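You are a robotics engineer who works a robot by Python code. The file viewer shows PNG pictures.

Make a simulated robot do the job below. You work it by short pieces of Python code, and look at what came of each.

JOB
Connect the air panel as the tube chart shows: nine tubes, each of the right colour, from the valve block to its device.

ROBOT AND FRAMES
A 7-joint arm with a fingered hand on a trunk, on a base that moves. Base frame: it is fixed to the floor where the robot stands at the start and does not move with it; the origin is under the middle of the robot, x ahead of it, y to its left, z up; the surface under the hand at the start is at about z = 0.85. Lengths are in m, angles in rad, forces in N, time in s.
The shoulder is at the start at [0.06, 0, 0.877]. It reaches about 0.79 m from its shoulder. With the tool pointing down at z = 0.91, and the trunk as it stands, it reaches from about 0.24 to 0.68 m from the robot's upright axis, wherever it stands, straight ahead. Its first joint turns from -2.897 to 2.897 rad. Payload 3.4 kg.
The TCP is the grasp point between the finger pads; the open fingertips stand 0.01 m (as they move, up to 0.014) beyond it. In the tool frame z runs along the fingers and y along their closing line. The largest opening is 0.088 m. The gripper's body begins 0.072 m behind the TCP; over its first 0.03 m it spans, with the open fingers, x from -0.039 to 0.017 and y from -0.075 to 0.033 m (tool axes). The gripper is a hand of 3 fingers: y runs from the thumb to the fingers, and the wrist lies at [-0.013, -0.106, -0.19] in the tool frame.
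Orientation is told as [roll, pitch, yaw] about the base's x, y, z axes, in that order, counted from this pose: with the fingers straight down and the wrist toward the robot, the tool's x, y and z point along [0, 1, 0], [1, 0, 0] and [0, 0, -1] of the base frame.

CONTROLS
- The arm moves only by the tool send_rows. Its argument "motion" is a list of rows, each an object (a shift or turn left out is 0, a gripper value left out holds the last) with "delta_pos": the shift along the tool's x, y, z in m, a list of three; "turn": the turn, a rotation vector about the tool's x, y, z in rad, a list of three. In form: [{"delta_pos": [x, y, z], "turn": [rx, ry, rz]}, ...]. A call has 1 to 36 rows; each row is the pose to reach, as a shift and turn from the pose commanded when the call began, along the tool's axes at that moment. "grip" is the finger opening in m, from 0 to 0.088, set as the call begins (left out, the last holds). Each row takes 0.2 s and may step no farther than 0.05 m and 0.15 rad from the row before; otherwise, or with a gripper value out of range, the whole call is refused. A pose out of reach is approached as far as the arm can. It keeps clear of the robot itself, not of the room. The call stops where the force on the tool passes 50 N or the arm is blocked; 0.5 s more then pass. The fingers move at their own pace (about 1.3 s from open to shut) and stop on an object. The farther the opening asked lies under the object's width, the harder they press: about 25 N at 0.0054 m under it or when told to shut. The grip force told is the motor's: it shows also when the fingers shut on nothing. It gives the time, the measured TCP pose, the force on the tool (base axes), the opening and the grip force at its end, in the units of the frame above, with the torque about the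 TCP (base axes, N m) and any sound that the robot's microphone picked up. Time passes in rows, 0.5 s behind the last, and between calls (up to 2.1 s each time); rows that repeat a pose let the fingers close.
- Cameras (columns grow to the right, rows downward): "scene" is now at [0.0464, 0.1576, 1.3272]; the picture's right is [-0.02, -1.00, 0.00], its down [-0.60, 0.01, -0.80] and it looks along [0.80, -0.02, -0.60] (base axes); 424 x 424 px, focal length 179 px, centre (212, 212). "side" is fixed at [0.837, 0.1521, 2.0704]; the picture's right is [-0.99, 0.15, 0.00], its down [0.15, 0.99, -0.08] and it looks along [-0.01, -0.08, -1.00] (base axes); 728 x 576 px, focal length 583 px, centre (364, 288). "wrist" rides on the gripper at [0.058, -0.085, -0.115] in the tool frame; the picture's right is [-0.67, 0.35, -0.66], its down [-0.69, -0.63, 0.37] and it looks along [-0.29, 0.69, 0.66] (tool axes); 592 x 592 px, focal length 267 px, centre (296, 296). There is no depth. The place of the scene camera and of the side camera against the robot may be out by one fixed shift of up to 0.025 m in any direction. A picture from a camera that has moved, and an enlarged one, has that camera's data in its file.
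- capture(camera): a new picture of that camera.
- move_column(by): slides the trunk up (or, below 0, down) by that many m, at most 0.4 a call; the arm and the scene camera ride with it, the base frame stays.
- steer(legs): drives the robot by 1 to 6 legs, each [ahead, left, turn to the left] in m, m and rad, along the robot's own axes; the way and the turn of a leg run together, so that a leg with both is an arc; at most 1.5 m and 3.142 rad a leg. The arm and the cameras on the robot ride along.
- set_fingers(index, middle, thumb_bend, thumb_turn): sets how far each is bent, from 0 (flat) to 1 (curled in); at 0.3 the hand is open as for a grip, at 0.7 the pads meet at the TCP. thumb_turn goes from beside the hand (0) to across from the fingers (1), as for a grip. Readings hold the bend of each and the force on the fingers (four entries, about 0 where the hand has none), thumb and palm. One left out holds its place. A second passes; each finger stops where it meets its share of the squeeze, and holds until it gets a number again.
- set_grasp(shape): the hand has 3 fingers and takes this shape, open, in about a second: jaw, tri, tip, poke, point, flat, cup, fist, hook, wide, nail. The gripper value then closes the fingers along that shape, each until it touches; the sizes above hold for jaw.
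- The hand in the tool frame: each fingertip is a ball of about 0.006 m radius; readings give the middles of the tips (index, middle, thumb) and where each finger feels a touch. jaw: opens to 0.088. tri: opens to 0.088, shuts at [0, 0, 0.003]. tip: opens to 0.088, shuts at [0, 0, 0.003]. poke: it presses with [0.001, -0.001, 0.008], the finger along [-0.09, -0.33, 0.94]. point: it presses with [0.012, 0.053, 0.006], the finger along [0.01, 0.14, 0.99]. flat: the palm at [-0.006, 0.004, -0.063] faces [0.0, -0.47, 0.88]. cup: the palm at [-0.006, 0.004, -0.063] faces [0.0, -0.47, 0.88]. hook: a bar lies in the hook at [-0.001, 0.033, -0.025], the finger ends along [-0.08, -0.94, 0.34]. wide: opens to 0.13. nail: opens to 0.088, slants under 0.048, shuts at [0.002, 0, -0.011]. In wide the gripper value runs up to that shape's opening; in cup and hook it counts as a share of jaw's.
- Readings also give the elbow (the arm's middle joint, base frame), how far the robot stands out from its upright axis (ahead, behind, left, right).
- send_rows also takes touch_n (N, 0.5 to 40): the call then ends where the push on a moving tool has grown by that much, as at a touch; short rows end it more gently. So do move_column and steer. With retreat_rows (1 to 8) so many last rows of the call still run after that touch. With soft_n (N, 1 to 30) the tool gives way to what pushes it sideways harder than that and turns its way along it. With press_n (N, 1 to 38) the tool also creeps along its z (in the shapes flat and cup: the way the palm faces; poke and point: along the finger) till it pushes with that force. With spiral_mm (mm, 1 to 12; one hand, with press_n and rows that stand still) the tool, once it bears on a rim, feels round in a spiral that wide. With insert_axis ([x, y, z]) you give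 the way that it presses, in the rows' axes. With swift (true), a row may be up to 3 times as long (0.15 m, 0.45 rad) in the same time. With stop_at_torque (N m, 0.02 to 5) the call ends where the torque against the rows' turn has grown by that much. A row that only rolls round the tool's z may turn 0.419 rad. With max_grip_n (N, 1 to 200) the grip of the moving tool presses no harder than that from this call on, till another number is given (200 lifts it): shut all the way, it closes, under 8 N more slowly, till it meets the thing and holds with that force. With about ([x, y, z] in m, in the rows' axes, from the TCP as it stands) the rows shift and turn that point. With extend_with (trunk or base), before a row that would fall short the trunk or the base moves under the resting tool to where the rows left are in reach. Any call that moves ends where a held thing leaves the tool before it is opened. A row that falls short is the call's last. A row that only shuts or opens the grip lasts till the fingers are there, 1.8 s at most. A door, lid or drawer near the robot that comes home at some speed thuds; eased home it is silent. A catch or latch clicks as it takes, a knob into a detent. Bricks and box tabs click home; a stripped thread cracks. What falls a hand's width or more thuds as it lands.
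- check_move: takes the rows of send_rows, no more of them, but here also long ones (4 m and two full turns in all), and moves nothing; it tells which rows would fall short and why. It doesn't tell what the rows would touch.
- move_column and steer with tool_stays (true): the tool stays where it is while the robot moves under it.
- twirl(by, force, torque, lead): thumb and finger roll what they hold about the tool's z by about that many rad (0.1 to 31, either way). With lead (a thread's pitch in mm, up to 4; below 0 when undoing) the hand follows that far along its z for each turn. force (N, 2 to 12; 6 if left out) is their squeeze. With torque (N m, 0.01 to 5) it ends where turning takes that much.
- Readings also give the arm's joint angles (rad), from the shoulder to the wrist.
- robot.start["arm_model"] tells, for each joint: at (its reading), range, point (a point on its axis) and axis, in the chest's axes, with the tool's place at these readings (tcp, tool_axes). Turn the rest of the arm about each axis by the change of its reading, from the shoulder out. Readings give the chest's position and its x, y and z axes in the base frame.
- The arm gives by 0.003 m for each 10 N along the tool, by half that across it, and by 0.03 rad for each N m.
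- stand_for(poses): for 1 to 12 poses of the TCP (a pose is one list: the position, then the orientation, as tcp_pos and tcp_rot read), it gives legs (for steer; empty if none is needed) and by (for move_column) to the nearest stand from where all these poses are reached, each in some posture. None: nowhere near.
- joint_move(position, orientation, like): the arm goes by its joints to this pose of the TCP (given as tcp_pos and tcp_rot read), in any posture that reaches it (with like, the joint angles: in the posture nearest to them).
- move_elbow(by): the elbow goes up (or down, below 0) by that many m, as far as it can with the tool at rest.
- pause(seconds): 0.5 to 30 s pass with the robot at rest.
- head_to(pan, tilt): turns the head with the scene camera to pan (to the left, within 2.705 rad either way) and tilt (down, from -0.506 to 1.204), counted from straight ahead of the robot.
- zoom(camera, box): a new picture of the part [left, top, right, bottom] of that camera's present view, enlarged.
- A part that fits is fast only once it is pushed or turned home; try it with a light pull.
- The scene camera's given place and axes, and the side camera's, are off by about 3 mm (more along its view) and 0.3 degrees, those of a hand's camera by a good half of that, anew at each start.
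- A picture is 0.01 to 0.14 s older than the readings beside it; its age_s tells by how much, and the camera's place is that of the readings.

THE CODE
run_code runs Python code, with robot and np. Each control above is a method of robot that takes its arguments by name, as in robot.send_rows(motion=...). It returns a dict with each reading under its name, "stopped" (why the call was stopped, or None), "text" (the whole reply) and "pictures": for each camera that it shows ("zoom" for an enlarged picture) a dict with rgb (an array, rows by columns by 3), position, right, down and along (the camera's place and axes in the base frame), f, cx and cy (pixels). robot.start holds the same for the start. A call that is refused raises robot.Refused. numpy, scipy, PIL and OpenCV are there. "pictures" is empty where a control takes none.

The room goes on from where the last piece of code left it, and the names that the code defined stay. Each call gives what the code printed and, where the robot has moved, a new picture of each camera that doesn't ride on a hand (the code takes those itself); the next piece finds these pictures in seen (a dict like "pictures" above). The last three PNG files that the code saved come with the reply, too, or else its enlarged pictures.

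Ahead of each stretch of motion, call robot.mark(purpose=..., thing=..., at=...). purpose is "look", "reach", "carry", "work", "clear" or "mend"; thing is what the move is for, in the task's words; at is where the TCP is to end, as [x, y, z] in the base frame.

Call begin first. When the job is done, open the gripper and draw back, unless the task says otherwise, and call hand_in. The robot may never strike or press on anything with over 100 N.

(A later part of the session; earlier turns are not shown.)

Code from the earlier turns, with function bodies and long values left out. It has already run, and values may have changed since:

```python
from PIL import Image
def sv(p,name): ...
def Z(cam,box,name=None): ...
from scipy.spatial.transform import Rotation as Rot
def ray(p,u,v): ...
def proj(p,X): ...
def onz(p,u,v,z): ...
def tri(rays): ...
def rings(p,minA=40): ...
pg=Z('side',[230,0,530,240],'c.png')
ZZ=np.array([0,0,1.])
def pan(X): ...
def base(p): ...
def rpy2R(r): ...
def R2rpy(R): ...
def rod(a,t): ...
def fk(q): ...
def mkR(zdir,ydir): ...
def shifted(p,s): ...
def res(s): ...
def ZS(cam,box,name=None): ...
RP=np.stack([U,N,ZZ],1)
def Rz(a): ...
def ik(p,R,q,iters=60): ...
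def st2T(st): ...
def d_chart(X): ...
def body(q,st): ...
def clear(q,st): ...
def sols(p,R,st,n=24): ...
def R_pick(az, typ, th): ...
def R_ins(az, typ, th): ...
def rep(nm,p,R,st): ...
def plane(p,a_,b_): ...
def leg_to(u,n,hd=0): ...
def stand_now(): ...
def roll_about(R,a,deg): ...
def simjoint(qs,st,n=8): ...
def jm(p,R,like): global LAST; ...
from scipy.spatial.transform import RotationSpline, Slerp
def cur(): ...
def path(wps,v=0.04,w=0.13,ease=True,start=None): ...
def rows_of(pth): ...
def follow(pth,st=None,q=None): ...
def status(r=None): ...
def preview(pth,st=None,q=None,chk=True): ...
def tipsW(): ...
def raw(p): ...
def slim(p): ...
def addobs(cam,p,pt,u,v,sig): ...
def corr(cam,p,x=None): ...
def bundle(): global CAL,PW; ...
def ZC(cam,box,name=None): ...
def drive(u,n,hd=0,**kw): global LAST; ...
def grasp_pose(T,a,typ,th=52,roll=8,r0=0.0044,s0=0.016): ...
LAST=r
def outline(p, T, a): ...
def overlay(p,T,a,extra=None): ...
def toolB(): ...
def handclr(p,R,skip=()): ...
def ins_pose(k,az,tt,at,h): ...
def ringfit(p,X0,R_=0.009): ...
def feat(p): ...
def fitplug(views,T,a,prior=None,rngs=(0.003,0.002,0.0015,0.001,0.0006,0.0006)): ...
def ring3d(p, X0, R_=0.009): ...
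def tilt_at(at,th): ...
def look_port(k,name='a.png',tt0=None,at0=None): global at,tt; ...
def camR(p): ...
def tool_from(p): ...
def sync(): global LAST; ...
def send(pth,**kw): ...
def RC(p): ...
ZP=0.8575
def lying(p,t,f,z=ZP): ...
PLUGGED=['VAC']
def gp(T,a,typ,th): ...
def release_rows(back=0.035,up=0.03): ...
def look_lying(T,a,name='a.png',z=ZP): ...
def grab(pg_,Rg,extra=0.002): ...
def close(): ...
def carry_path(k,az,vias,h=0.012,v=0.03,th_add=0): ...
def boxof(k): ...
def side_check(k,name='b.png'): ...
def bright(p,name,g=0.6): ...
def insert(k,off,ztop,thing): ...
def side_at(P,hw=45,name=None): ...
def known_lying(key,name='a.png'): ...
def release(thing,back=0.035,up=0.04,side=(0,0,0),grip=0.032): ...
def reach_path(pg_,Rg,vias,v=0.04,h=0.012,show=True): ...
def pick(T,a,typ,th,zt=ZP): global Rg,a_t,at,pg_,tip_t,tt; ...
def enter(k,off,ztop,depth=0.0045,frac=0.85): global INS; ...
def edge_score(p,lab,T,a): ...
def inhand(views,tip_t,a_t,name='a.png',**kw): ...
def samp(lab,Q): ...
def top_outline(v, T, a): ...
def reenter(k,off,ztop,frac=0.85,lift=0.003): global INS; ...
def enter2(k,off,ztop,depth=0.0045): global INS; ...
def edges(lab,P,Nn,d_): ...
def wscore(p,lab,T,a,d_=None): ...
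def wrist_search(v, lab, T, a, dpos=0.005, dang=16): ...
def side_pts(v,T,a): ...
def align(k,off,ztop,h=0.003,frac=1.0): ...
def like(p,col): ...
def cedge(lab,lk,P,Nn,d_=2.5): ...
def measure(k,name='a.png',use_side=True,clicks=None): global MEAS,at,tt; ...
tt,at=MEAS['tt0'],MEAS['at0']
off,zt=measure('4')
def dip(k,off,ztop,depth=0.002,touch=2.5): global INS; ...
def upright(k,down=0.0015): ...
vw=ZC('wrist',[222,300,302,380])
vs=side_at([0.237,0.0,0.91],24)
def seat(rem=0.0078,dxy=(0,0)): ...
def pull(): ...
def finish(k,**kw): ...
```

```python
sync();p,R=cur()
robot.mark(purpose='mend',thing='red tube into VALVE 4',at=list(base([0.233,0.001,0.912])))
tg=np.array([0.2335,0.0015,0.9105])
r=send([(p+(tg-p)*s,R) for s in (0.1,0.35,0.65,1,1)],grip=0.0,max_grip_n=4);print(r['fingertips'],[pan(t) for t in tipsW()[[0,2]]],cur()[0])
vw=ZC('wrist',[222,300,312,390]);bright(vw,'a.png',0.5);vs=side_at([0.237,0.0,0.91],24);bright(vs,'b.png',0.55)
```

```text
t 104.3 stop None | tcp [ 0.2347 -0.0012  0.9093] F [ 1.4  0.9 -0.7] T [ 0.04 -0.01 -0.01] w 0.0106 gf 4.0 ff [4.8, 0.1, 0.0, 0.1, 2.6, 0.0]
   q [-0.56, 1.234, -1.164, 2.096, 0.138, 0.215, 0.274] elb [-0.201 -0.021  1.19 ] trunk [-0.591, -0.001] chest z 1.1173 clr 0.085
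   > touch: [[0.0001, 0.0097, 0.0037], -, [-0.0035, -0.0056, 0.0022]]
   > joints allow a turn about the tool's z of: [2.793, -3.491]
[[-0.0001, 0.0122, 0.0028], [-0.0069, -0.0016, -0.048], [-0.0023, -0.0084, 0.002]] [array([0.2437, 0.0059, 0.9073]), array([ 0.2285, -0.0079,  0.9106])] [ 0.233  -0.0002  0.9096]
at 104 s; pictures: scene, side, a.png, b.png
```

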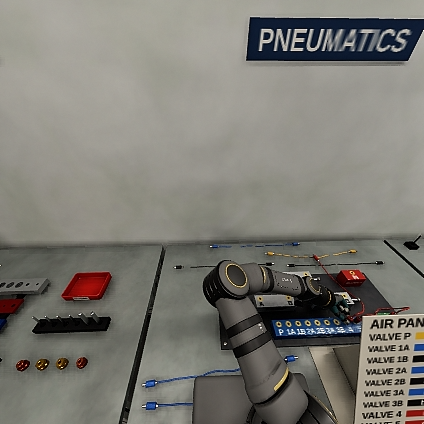

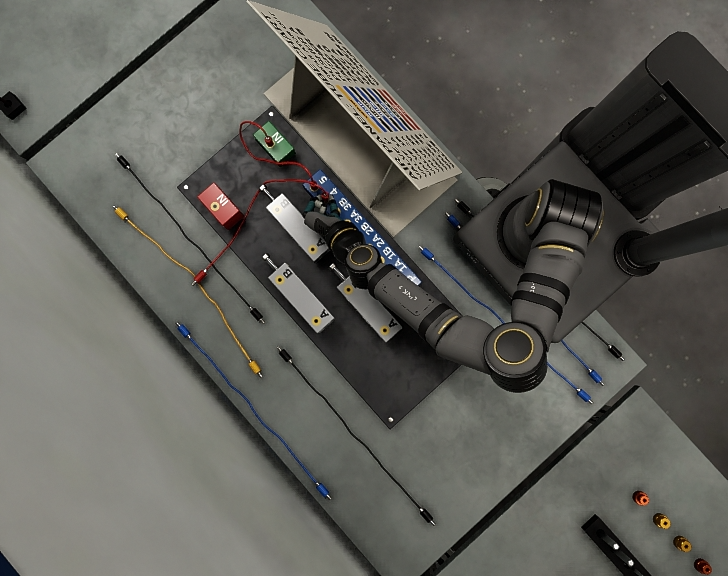

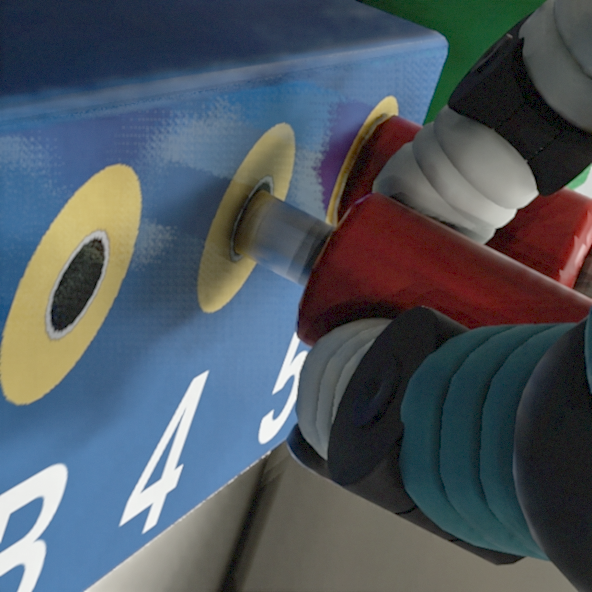

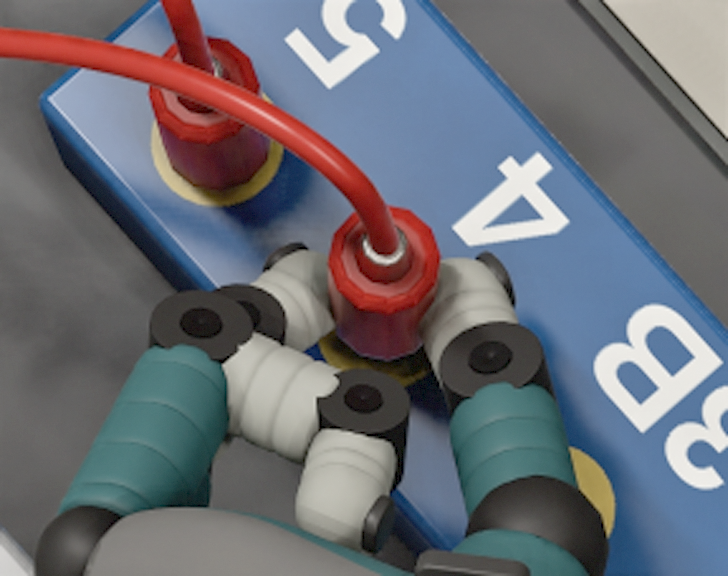

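```python
def level_R(R,lead=0.05):
    # roll about the fingers' level direction so that the thumb is lower than the index by lead (rad)
    y=R[:,1];h=np.cross(y,ZZ);h/=np.linalg.norm(h)
    return Rot.from_rotvec(h*(lead-np.arcsin(y[2]))).as_matrix()@R
sync();p,R=cur();Rn=level_R(R);print(R[:,1],Rn[:,1])
c_=np.array([0,0.0005,0.003]);pin=p+R@np.array([-0.0012,0.0019,0.0024])+[0,0,0.006];pin[:2]+=[0.0004,0.0003]
tg=pin-Rn@c_;print(tg,handclr(tg+[0,0,-0.012],Rn,skip=['valve']))
sl=Slerp([0,1],Rot.from_matrix([R,Rn]))
r=send([(p,R)]*2+[(p+(tg-p)*s,sl(s).as_matrix()) for s in (0.4,0.8,1)],grip=0.019)
vs=side_at([0.237,0.0,0.91],24);bright(vs,'b.png',0.55)
p,R=cur();r=send([(p,R)]*4,grip=0.0,max_grip_n=6);print(r['fingertips'],[pan(t) for t in tipsW()[[0,2]]])
vw=ZC('wrist',[222,300,312,390]);bright(vw,'a.png',0.5);vs=side_at([0.237,0.0,0.91],24);bright(vs,'c.png',0.55)
```

```text
[ 0.7623  0.6452 -0.051 ] [0.7624 0.6452 0.05  ]
[0.2345 0.0007 0.9168] (0.0116, 'plug5', 3)
t 106.5 stop None | tcp [0.2326 0.0006 0.9164] F [-0.3  0.1  0.6] T [-0.01 -0.01  0.  ] w 0.0189 gf 0.0 ff [0.2, 0.0, 0.1, 0.1, 0.0, 0.1]
   q [-0.627, 1.311, -1.199, 2.135, 0.183, 0.173, 0.351] elb [-0.216 -0.025  1.172] trunk [-0.591, -0.001] chest z 1.1174 clr 0.083
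   > joints allow a turn about the tool's z of: [2.967, -3.84]
t 107.9 stop None | tcp [0.233  0.0006 0.9163] F [-0.7 -0.5  0.9] T [ 0.03 -0.01  0.03] w 0.0074 gf 2.9 ff [2.7, 0.1, 0.0, 0.1, 2.3, 0.1]
   q [-0.625, 1.312, -1.199, 2.135, 0.182, 0.173, 0.351] elb [-0.216 -0.027  1.168] trunk [-0.591, -0.001] chest z 1.1174 clr 0.082
   > mean force: [0.59, 0.17, 0.53]
   > touch: [[-0.0006, 0.0074, 0.0048], -, [-0.001, -0.0039, 0.0051]]
   > joints allow a turn about the tool's z of: [2.967, -3.84]
[[0.0007, 0.0116, 0.0025], [-0.0078, -0.003, -0.0437], [0.0004, -0.0083, 0.0029]] [array([0.2442, 0.0068, 0.9161]), array([ 0.2294, -0.0064,  0.9151])]
at 108 s; pictures: scene, side, b.png, a.png, c.png
```

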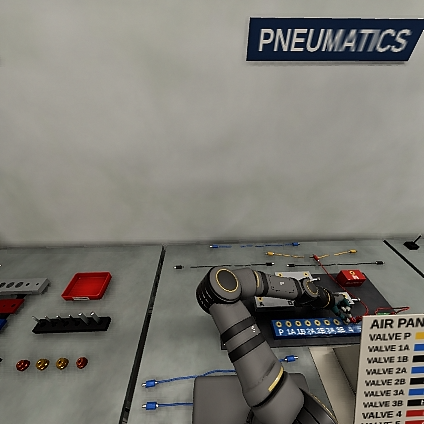

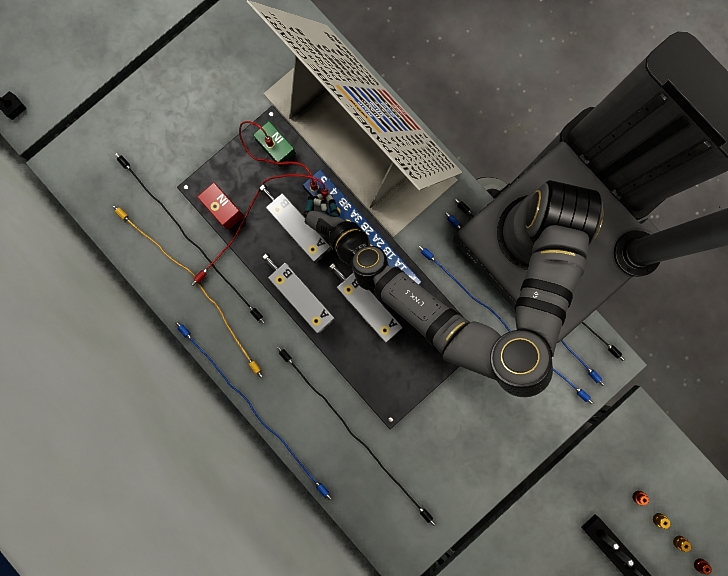

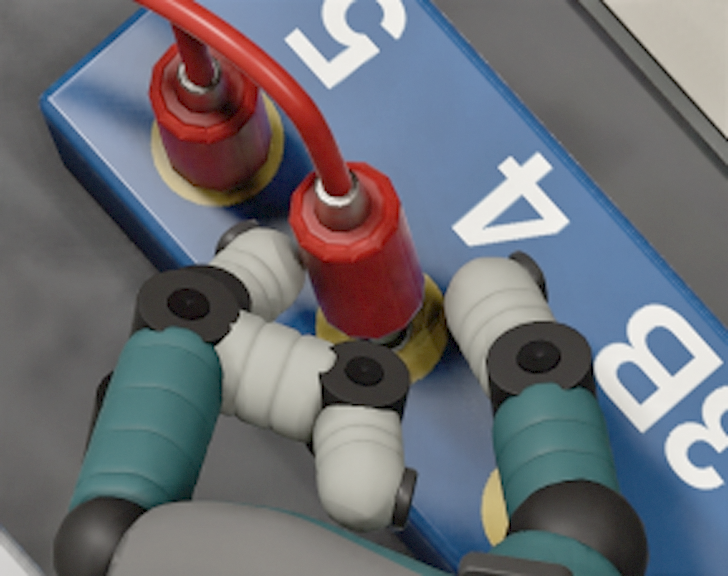

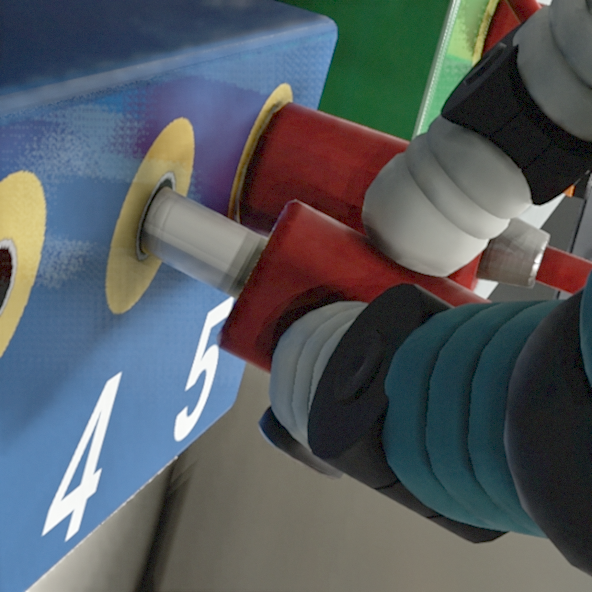

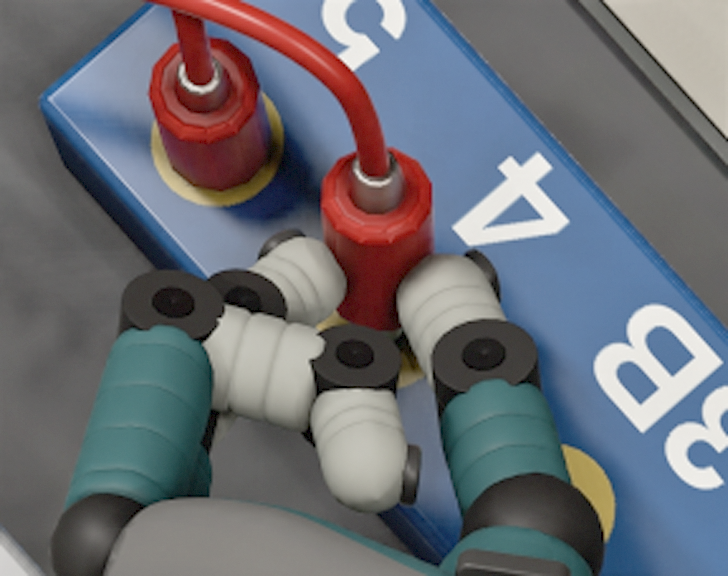

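```python
sync();p,R=cur();dl=np.array([0.746,-0.668,0])*0.006+[0,0,-0.001]
r=send([(p,R),(p+dl*0.6,R),(p+dl,R)],grip=0.0175)
vs=side_at([0.237,0.0,0.91],24);bright(vs,'b.png',0.55)
p,R=cur();r=send([(p,R)]*3,grip=0.0,max_grip_n=5);print(r['fingertips'],[pan(t) for t in tipsW()[[0,2]]])
vw=ZC('wrist',[222,300,312,390]);bright(vw,'a.png',0.5);vs=side_at([0.237,0.0,0.91],24);bright(vs,'c.png',0.55)
```

```text
t 109.7 stop None | tcp [ 0.2377 -0.0026  0.9156] F [-0.1  0.3 -0.2] T [-0.04  0.01  0.02] w 0.0168 gf 0.1 ff [0.4, 0.0, 0.0, 0.0, 0.0, 0.0]
   q [-0.609, 1.312, -1.194, 2.138, 0.182, 0.154, 0.347] elb [-0.213 -0.022  1.173] trunk [-0.591, -0.001] chest z 1.1173 clr 0.078
   > joints allow a turn about the tool's z of: [2.967, -3.84]
t 111.1 stop None | tcp [ 0.2391 -0.0031  0.9147] F [-0.1  0.7 -0.4] T [ 0.01  0.02 -0.01] w 0.0137 gf 4.7 ff [4.5, 0.1, 0.1, 0.0, 4.0, 0.0]
   q [-0.606, 1.312, -1.194, 2.136, 0.182, 0.154, 0.347] elb [-0.214 -0.024  1.174] trunk [-0.591, -0.001] chest z 1.1173 clr 0.078
   > mean force: [0.22, -0.01, 0.09]
   > touch: [[-0.0002, 0.0098, 0.003], -, [0.0001, -0.0051, 0.0026]]
   > joints allow a turn about the tool's z of: [2.967, -3.84]
[[0.0006, 0.0129, 0.0028], [-0.0067, -0.0025, -0.0443], [-0.0006, -0.0106, 0.0021]] [array([0.2494, 0.0041, 0.914 ]), array([ 0.2315, -0.0112,  0.9143])]
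at 111 s; pictures: scene, side, b.png, a.png, c.png
```

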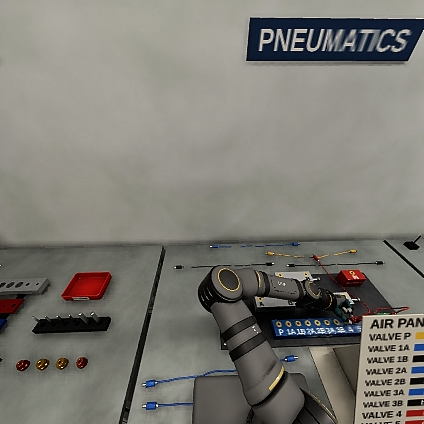

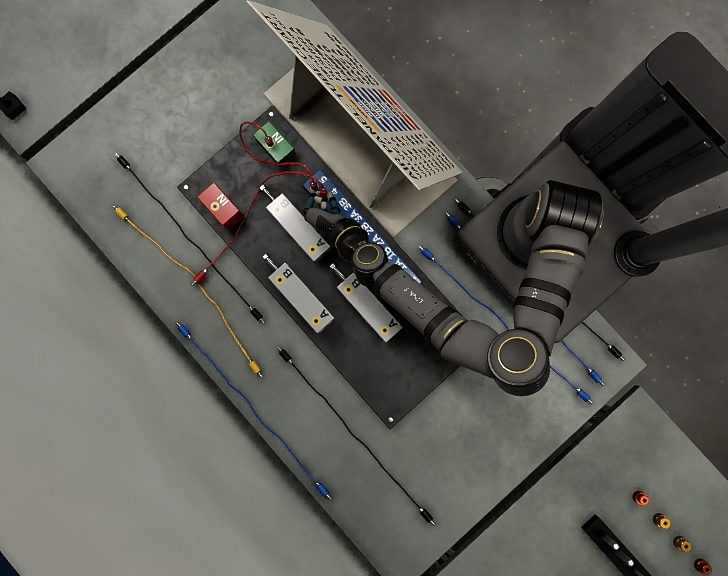

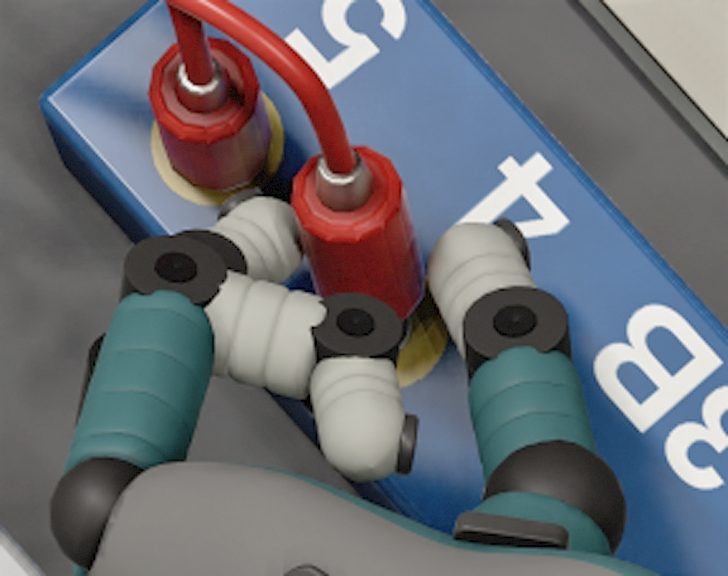

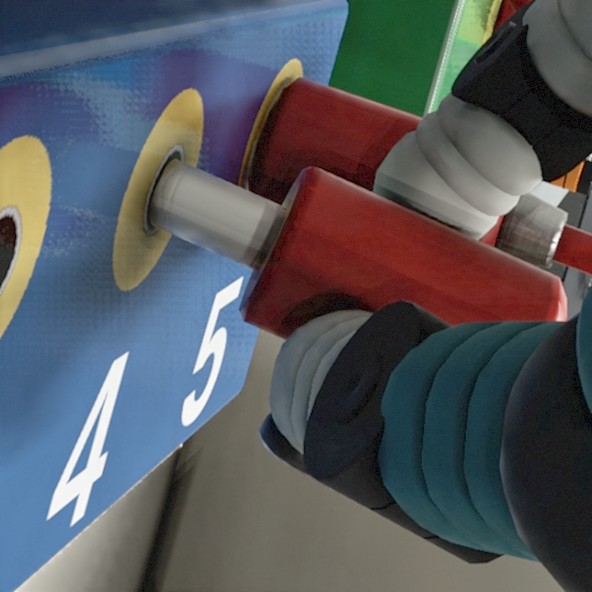

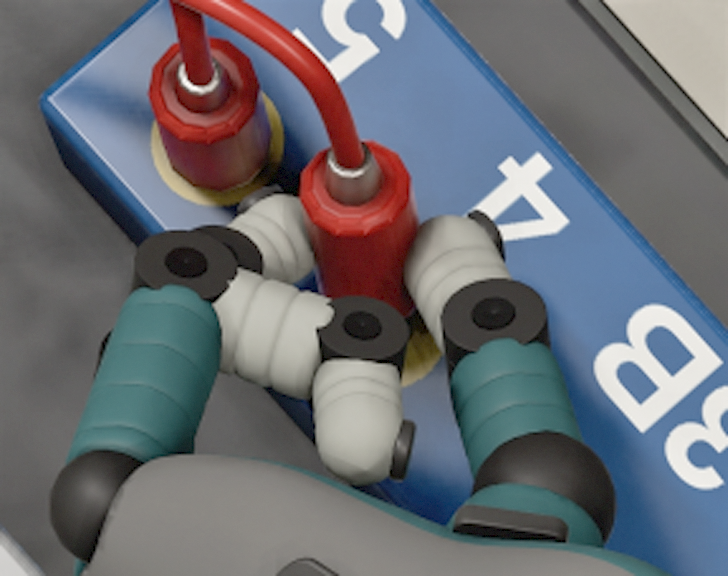

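```python
sync();p,R=cur();dl=np.array([-0.0050,0.0035,0])-0.0005*R[:,1]
r=send([(p+dl*s+[0,0,-z],R) for s,z in ((0.2,0.001),(0.5,0.0015),(0.8,0.002),(1,0.0027),(1,0.003))],touch_n=5);print(r['fingertips'],[pan(t) for t in tipsW()[[0,2]]])
vw=ZC('wrist',[222,300,312,390]);bright(vw,'a.png',0.5);vs=side_at([0.237,0.0,0.91],24);bright(vs,'c.png',0.55)
```

```text
t 112.4 stop None | tcp [ 0.2335 -0.0015  0.913 ] F [1.5 0.8 2.8] T [ 0.01 -0.03  0.  ] w 0.0136 gf 4.9 ff [5.3, 0.0, 0.0, 0.0, 3.3, 0.1]
   q [-0.625, 1.323, -1.19, 2.136, 0.188, 0.166, 0.358] elb [-0.219 -0.026  1.166] trunk [-0.591, -0.001] chest z 1.1174 clr 0.080
   > touch: [[-0.0005, 0.0095, 0.0031], -, [-0.0013, -0.0054, 0.0031]]
   > joints allow a turn about the tool's z of: [2.967, -3.84]
[[0.0002, 0.014, 0.0027], [-0.0064, -0.0021, -0.0472], [0.0004, -0.009, 0.0014]] [array([0.246 , 0.0066, 0.9125]), array([ 0.2277, -0.0074,  0.912 ])]
at 112 s; pictures: scene, side, a.png, c.png
```

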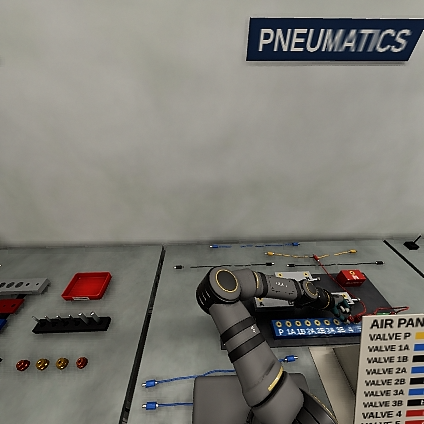

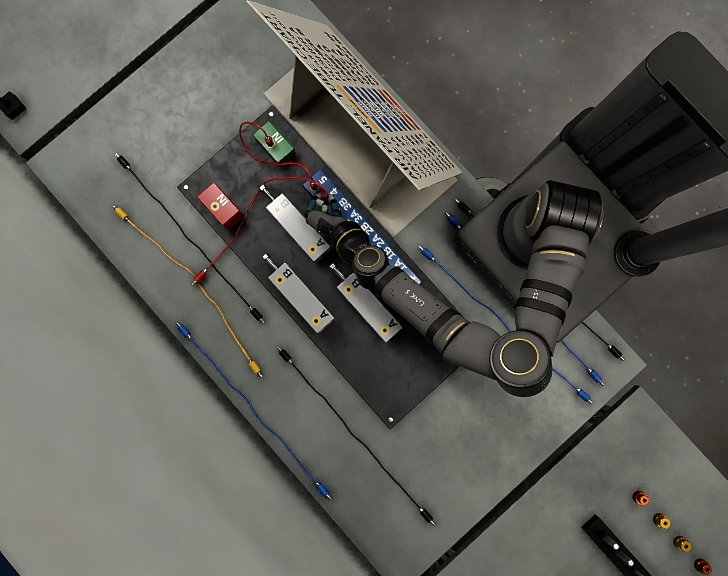

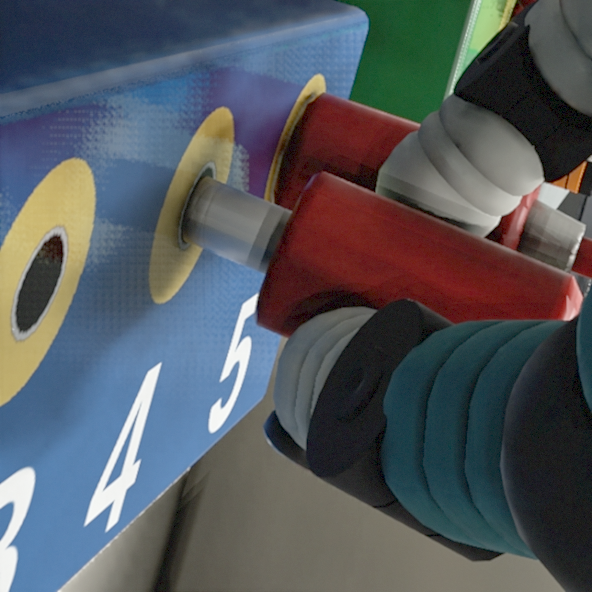

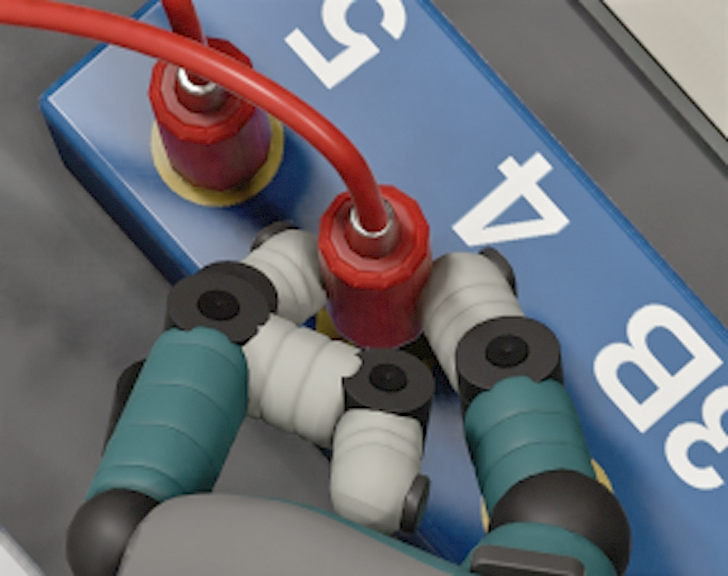

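```python
def tipinfo():
    t=tipsW()[[0,2]];ft=np.array(LAST['fingertips']);print('   thumb-index dz %.4f'%(t[1,2]-t[0,2]),'mid y %.4f'%((ft[0,1]+ft[2,1])/2),'mid',pan(t.mean(0)))
sync();p,R=cur();dl=np.array([-0.0016,0.0016,0])
robot.mark(purpose='work',thing='red tube into VALVE 4',at=list(base(p+dl+[0,0,-0.009])))
r=send([(p+dl*0.6,R),(p+dl,R)]+[(p+dl+[0,0,-h],R) for h in (0.001,0.0025,0.004,0.0055,0.007,0.0085,0.01)],touch_n=12,grip=0.0,max_grip_n=15);tipinfo()
vw=ZC('wrist',[222,300,312,390]);bright(vw,'a.png',0.5);vs=side_at([0.237,0.0,0.91],24);bright(vs,'c.png',0.55)
```

```text
t 114.6 stop None | tcp [0.2317 0.002  0.9058] F [ 1.7  0.7 11.4] T [ 0.03 -0.09  0.  ] w 0.012 gf 14.8 ff [14.5, 0.1, 0.0, 0.1, 12.6, 0.1]
   q [-0.625, 1.346, -1.176, 2.122, 0.201, 0.171, 0.374] elb [-0.222 -0.024  1.162] trunk [-0.591, -0.001] chest z 1.118 clr 0.082
   > touch: [[-0.0001, 0.0106, 0.0028], -, [-0.0028, -0.0034, 0.0025]]
   > joints allow a turn about the tool's z of: [2.793, -3.84]
   thumb-index dz 0.0028 mid y 0.0029 mid [0.2348 0.0025 0.9064]
at 115 s; pictures: scene, side, a.png, c.png
```

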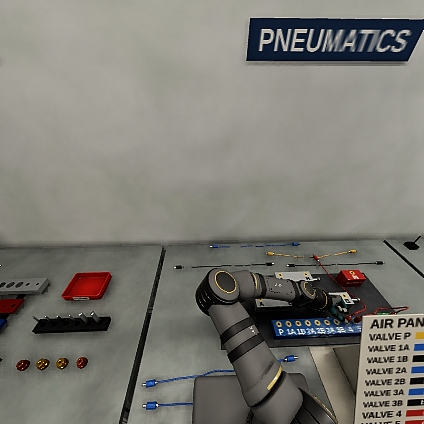

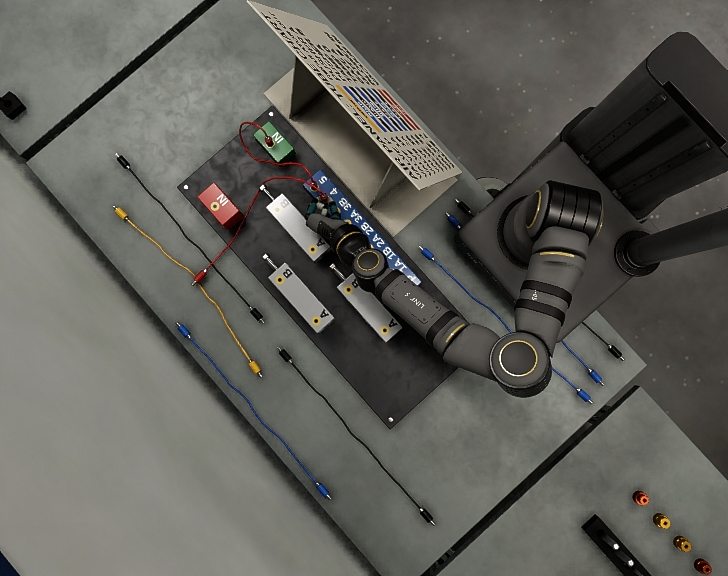

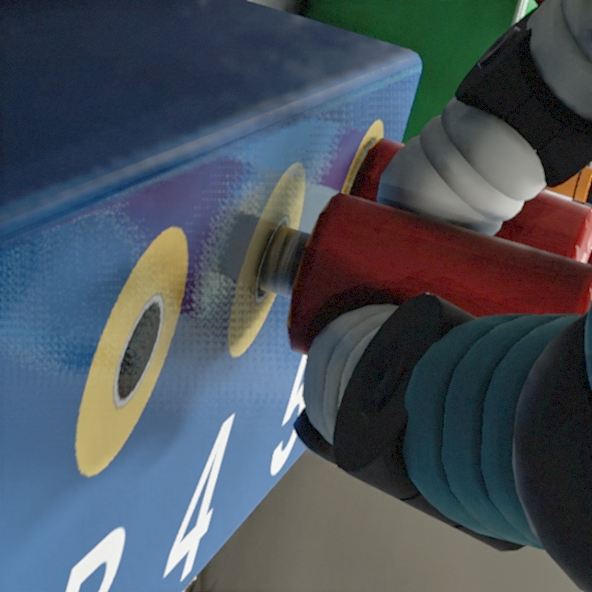

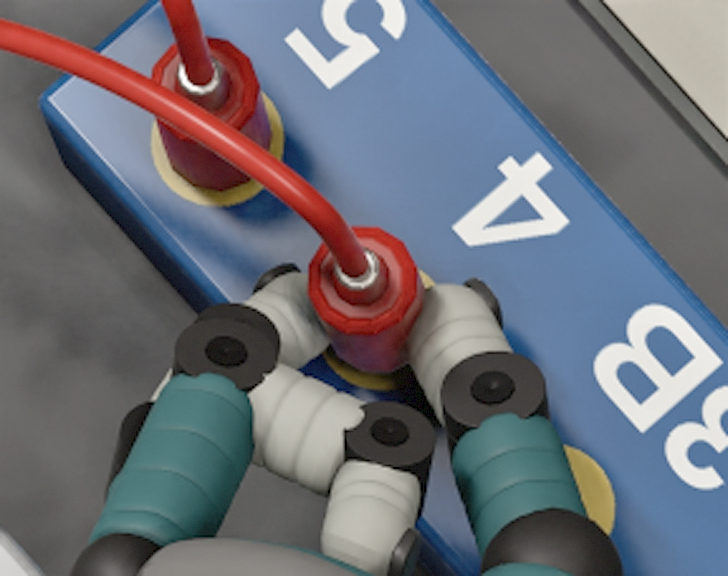

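```python
p,R=cur();dl=np.array([0.0003,-0.0008,0])
r=send([(p+dl+[0,0,-h],R) for h in (0.001,0.0025,0.004,0.0055,0.007,0.007)],touch_n=10,grip=0.0,max_grip_n=21);tipinfo()
if 'snap' in r['text']:
    if pull()<-2.5: PLUGGED.append('4');print('SEATED')
vw=ZC('wrist',[222,300,312,390]);bright(vw,'a.png',0.5)
tv=side_at([0.28,0.31,ZP],32,'b.png')
```

```text
t 116.2 stop None | tcp [0.2324 0.0021 0.9007] F [ 1.6  1.9 16.8] T [ 0.03 -0.12  0.  ] w 0.0118 gf 20.3 ff [20.8, 0.0, 0.0, 0.1, 19.0, 0.0]
   q [-0.621, 1.363, -1.164, 2.117, 0.209, 0.164, 0.386] elb [-0.221 -0.025  1.157] trunk [-0.591, -0.001] chest z 1.118 clr 0.080
   > touch: [[0.0001, 0.0106, 0.0032], -, [-0.002, -0.0041, 0.002]]
   > joints allow a turn about the tool's z of: [2.793, -3.84]
   > heard: snap
   thumb-index dz 0.0030 mid y 0.0030 mid [0.2341 0.0013 0.9007]
t 118.1 stop None | tcp [ 0.2333 -0.0007  0.9049] F [-1.9  0.3 -2.6] T [-0.04  0.11  0.  ] w 0.0106 gf 20.6 ff [18.2, 0.1, 0.0, 0.0, 18.3, 0.0]
   q [-0.618, 1.33, -1.175, 2.129, 0.194, 0.164, 0.365] elb [-0.216 -0.028  1.168] trunk [-0.591, -0.001] chest z 1.1177 clr 0.080
   > mean force: [0.24, 0.87, -0.17]
   > touch: [[-0.0003, 0.0088, 0.0031], -, [0.0017, -0.0055, 0.0036]]
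   > joints allow a turn about the tool's z of: [2.967, -3.84]
SEATED
at 118 s; pictures: scene, side, a.png, b.png
```

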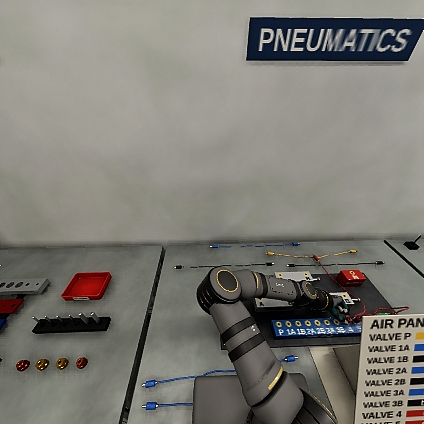

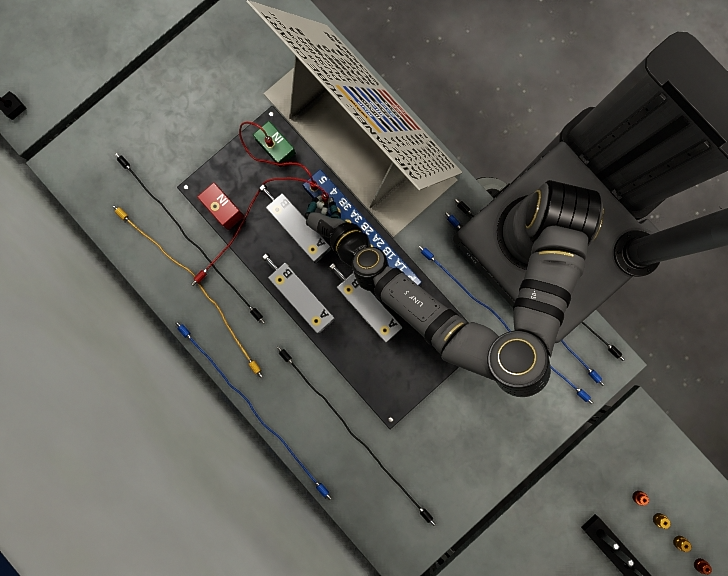

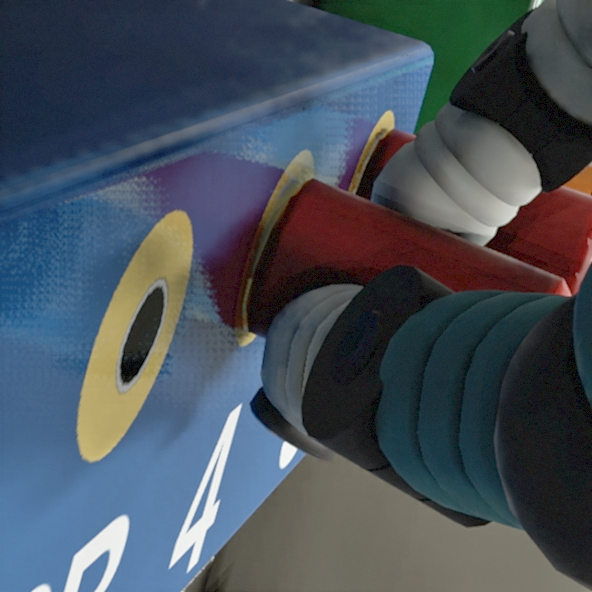

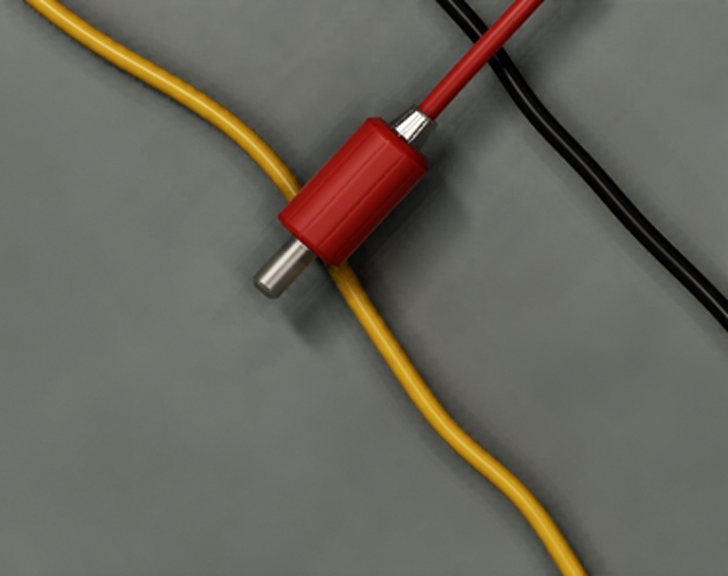

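```python
r=release('red tube at VALVE 4',grip=0.024)
tv=side_at([0.28,0.31,ZP],32,'a.png')
ZC('side',[170,110,400,294],'b.png');
```

```text
t 120.9 stop None | tcp [0.213  0.0203 0.9652] F [ 0.8 -0.4  0. ] T [ 0.04 -0.01  0.02] w 0.0259 gf 0.1 ff [0.1, 0.0, 0.0, 0.0, 0.0, 0.0]
   q [-0.733, 1.199, -1.314, 2.135, 0.129, 0.309, 0.297] elb [-0.236 -0.048  1.205] trunk [-0.591, -0.001] chest z 1.1161 clr 0.113
   > joints allow a turn about the tool's z of: [2.793, -3.665]
at 121 s; pictures: scene, side, a.png, b.png
```

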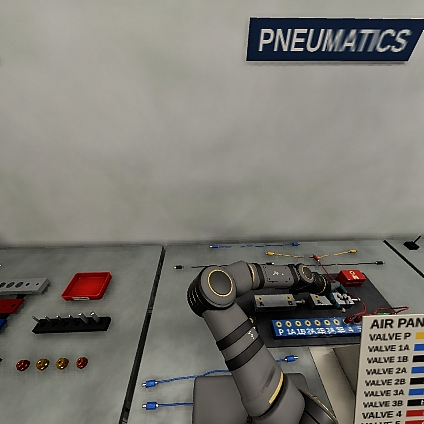

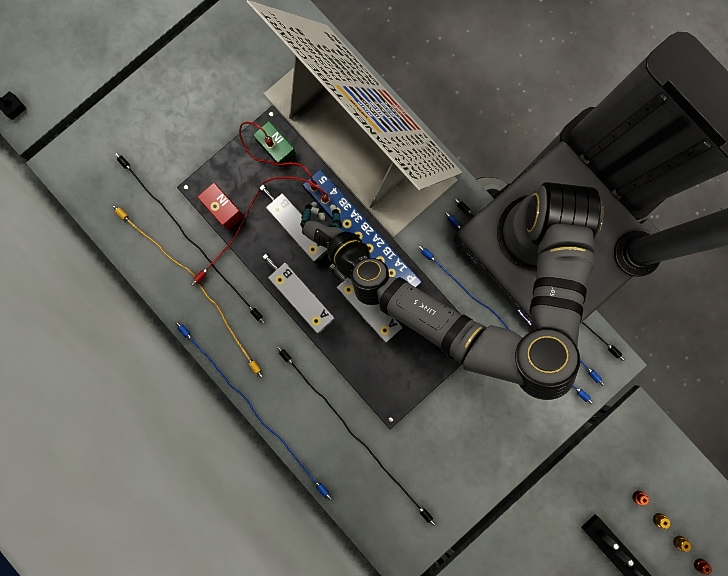

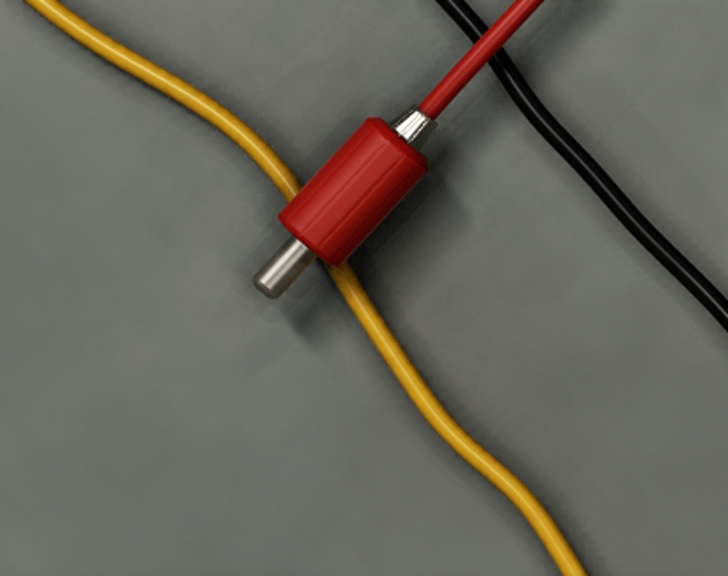

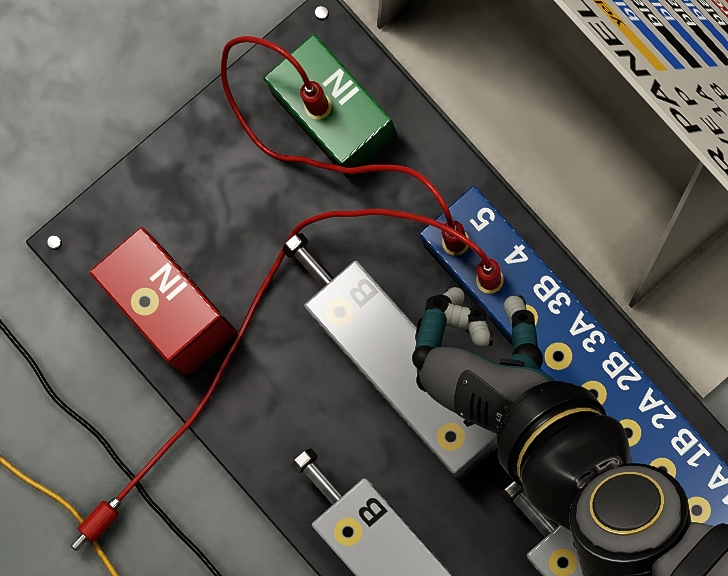

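```python
T=pan(onz(tv,263,291,0.8638));F=pan(onz(tv,424,113,0.8568));a=(T-F)/np.linalg.norm(T-F);print(T,F,a,np.linalg.norm(T-F))
def gp(T,a,typ,th,s0=0.0152): return grasp_pose(T,a,typ,th=th,roll=-1.0,r0=0.0027,s0=s0)
for th in (46,50,54):
    pg_,Rg,tip_t,a_t=gp(T,a,'B',th);print(th,pg_,handclr(pg_,Rg))
pg_,Rg,tip_t,a_t=gp(T,a,'B',50)
pth=reach_path(pg_,Rg,[(0.24,0.15,1.01,0.5)],h=0.013)
robot.mark(purpose='reach',thing='red tube, free end',at=list(base(pg_)))
r=send(pth,grip=0.028)
def look_free(T,a,sview,name='a.png'):
    # plug lying or propped: wrist outline, with its place across the view tied to the top view
    v=ZC('wrist',[205,275,345,415]);lab=feat(v);Tb,ab=base(T),RP@a
    Tn,an,s=wrist_search(v,lab,Tb,ab,0.005,14);Tn,an,s=wrist_search(v,lab,Tn,an,0.001,3)
    out=[]
    for Xw,Xs in ((Tn,Tb),(Tn-an*0.037,Tb-ab*0.037)):
        out.append(tri([ray(v,*proj(v,Xw)),ray(sview,*proj(sview,Xs))]))
    T2,U2=out[0][0],out[1][0];a2=(T2-U2)/np.linalg.norm(T2-U2);Image.fromarray(overlay(v,T2,a2)).save(name)
    print('score %.1f'%s,'tip',pan(T2),'axis',RP.T@a2,'sleeve mid z %.4f'%(T2-a2*0.0245)[2],'miss',np.round([2*o[1][0] for o in out],4));return pan(T2),RP.T@a2
T2,a2=look_free(T,a,tv)
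```

```text
[0.2917 0.324  0.8638] [0.2988 0.2816 0.8568] [-0.1625  0.9735  0.1607] 0.0435483312416751
46 [0.2962 0.2976 0.8622] (0.0093, 'rodP', 11)
50 [0.2962 0.2976 0.8622] (0.0152, 'rodP', 11)
54 [0.2962 0.2976 0.8622] (0.0216, 'rodP', 11)
17 rows ok True chart -0.056 hand (0.026, 'rodP', 11) at grasp (0.0152, 'rodP', 11) q [ 1.04  1.32  0.61  1.16  0.42 -0.27  0.07] maxdq 0.31 elbow [ 0.12 -0.11  1.15]
t 124.6 stop stopped in row 17: the arm was blocked (forearm on something outside); the commanded pose is now the measured one | tcp [0.3005 0.2854 0.9217] F [ 0.  -0.5  0. ] T [-0.03 -0.01  0.  ] w 0.0297 gf 0.1 ff [0.0, 0.1, 0.0, 0.0, 0.0, 0.1]
   q [0.993, 1.082, 0.468, 1.286, 0.545, -0.194, 0.108] elb [ 0.1   -0.107  1.212] trunk [-0.591, -0.001] chest z 1.1163 clr -0.024
   > joints allow a turn about the tool's z of: [0.0, -0.873]
   > the forearm leant on something, up to 19 N
   > stops so far: 1
   > stopped in row 17: the arm was blocked (forearm on something outside); the commanded pose is now the measured one
score 8.3 tip [0.2914 0.3234 0.8666] axis [-0.1419  0.9849  0.0987] sleeve mid z 0.8642 miss [0.0007 0.0005]
at 125 s; pictures: scene, side, a.png
```

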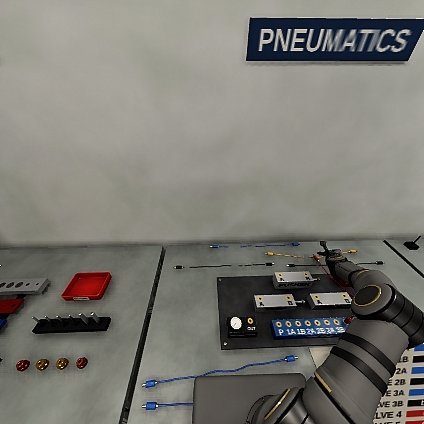

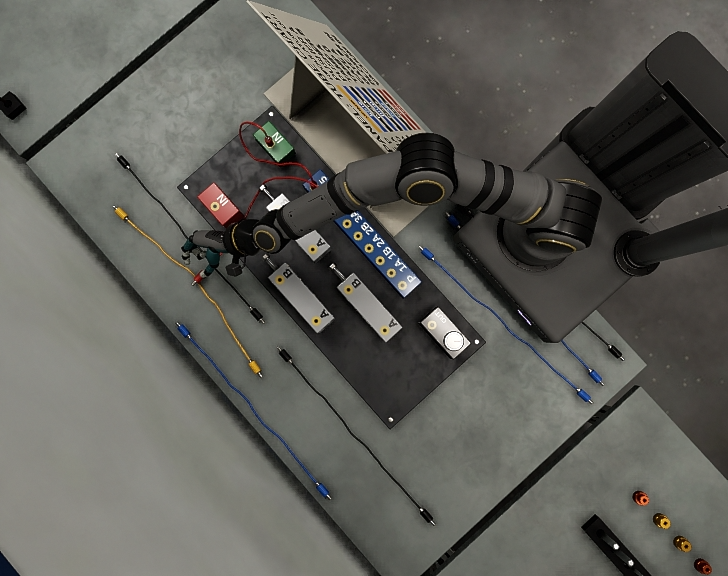

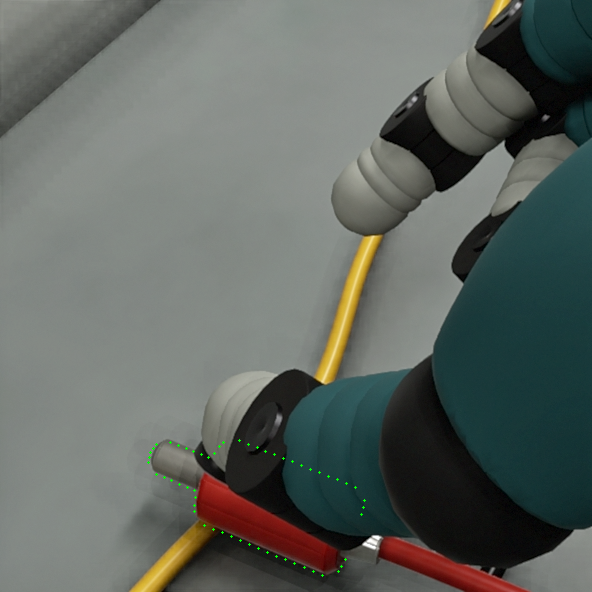

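```python
pg2=Z('side',[230,0,530,240],'a.png')
dd_=np.abs(pg2['rgb'][:200,:330].astype(float)-pg['rgb'][:200,:330]).mean();print('chart picture change',dd_)
def safe_send(pth,minchart=0.025,**kw):
    f=follow(pth)
    c=min(x[2] for x in f);c0_=clear(np.array(LAST['joint angles']),stand_now())
    if not all(x[1] for x in f) or c<min(minchart,c0_-0.002) or np.abs(np.diff([LAST['joint angles']]+[x[0] for x in f],axis=0)).max()>0.45:
        raise RuntimeError('path not safe: chart %.3f ok %s'%(c,all(x[1] for x in f)))
    return send0(pth,**kw)
if 'send0' not in globals(): send0=send
send=safe_send
stn=stand_now();c0,Rc=st2T(stn);qa=np.array(LAST['joint angles'])
ph_=pg_+[0,0,0.05]-0.012*Rg[:,2]
S=sols(ph_,Rg,stn,70)
for q in sorted([q for q in S if q[1]>0 and abs(q[4])<2 and abs(q[6])<2.2 and q[2]<0.3],key=lambda q:q[2])[::2]:
    mn=[];hz=[]
    for s in np.linspace(0,1,13):
        qq=qa+(q-qa)*s;t,Rt,_,_=fk(qq);mn.append(clear(qq,stn));hz.append((handclr(Rc@t+c0,Rc@Rt)[0],(Rc@t+c0)[2],(Rc@t+c0)[1]))
    hz=np.array(hz);f=follow(path([(pg_,Rg)],start=(ph_,Rg)),q=q)
    print(q.round(2),'elb',body(q,stn)[2][3].round(2),'chart',np.round(mn[:4],3),'%.3f'%mn[-1],'hand %.3f zmin %.3f zmax %.3f nmax %.3f'%(hz[:,0].min(),hz[:,1].min(),hz[:,1].max(),hz[:,2].max()),'at grasp %.3f'%f[-1][2])
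```

```text
chart picture change 3.8462474747474746
[ 0.39  1.08 -0.47  1.3  -0.77 -0.34  2.18] elb [ 0.01 -0.03  1.21] chart [-0.024 -0.02  -0.019 -0.019] 0.040 hand 0.022 zmin 0.894 zmax 0.921 nmax 0.289 at grasp 0.039
[ 0.47  1.05 -0.34  1.3  -0.71 -0.3   2.02] elb [ 0.03 -0.04  1.22] chart [-0.024 -0.02  -0.018 -0.017] 0.031 hand 0.028 zmin 0.901 zmax 0.921 nmax 0.289 at grasp 0.028
[ 0.51  1.04 -0.28  1.3  -0.68 -0.28  1.95] elb [ 0.03 -0.05  1.22] chart [-0.024 -0.02  -0.017 -0.017] 0.026 hand 0.031 zmin 0.904 zmax 0.921 nmax 0.289 at grasp 0.022
[ 0.56  1.03 -0.21  1.3  -0.63 -0.25  1.84] elb [ 0.04 -0.05  1.22] chart [-0.024 -0.021 -0.017 -0.016] 0.021 hand 0.034 zmin 0.908 zmax 0.921 nmax 0.289 at grasp 0.016
[ 0.58  1.03 -0.16  1.3  -0.59 -0.24  1.77] elb [ 0.04 -0.06  1.22] chart [-0.024 -0.021 -0.017 -0.016] 0.018 hand 0.036 zmin 0.909 zmax 0.921 nmax 0.289 at grasp 0.011
[ 0.64  1.02 -0.08  1.3  -0.51 -0.22  1.62] elb [ 0.05 -0.06  1.22] chart [-0.024 -0.021 -0.018 -0.015] 0.012 hand 0.038 zmin 0.912 zmax 0.921 nmax 0.289 at grasp 0.001
[ 0.69  1.02  0.    1.3  -0.41 -0.2   1.45] elb [ 0.06 -0.07  1.22] chart [-0.024 -0.022 -0.019 -0.016] 0.007 hand 0.040 zmin 0.915 zmax 0.921 nmax 0.289 at grasp -0.010
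[ 0.72  1.02  0.05  1.3  -0.34 -0.2   1.34] elb [ 0.06 -0.07  1.22] chart [-0.024 -0.022 -0.019 -0.017] 0.003 hand 0.042 zmin 0.916 zmax 0.921 nmax 0.289 at grasp -0.016
[ 0.76  1.03  0.1   1.3  -0.25 -0.19  1.22] elb [ 0.07 -0.08  1.22] chart [-0.024 -0.022 -0.02  -0.018] -0.000 hand 0.042 zmin 0.917 zmax 0.921 nmax 0.289 at grasp -0.023
[ 0.77  1.03  0.13  1.3  -0.21 -0.19  1.16] elb [ 0.07 -0.08  1.22] chart [-0.024 -0.022 -0.02  -0.018] -0.002 hand 0.043 zmin 0.918 zmax 0.921 nmax 0.289 at grasp -0.027
[ 0.81  1.03  0.18  1.3  -0.11 -0.18  1.01] elb [ 0.08 -0.08  1.22] chart [-0.024 -0.023 -0.021 -0.019] -0.005 hand 0.043 zmin 0.919 zmax 0.921 nmax 0.289 at grasp -0.035
[ 0.86  1.04  0.26  1.3   0.05 -0.18  0.79] elb [ 0.08 -0.09  1.22] chart [-0.024 -0.023 -0.022 -0.021] -0.009 hand 0.044 zmin 0.920 zmax 0.921 nmax 0.289 at grasp -0.045
at 125 s; pictures: a.png
```

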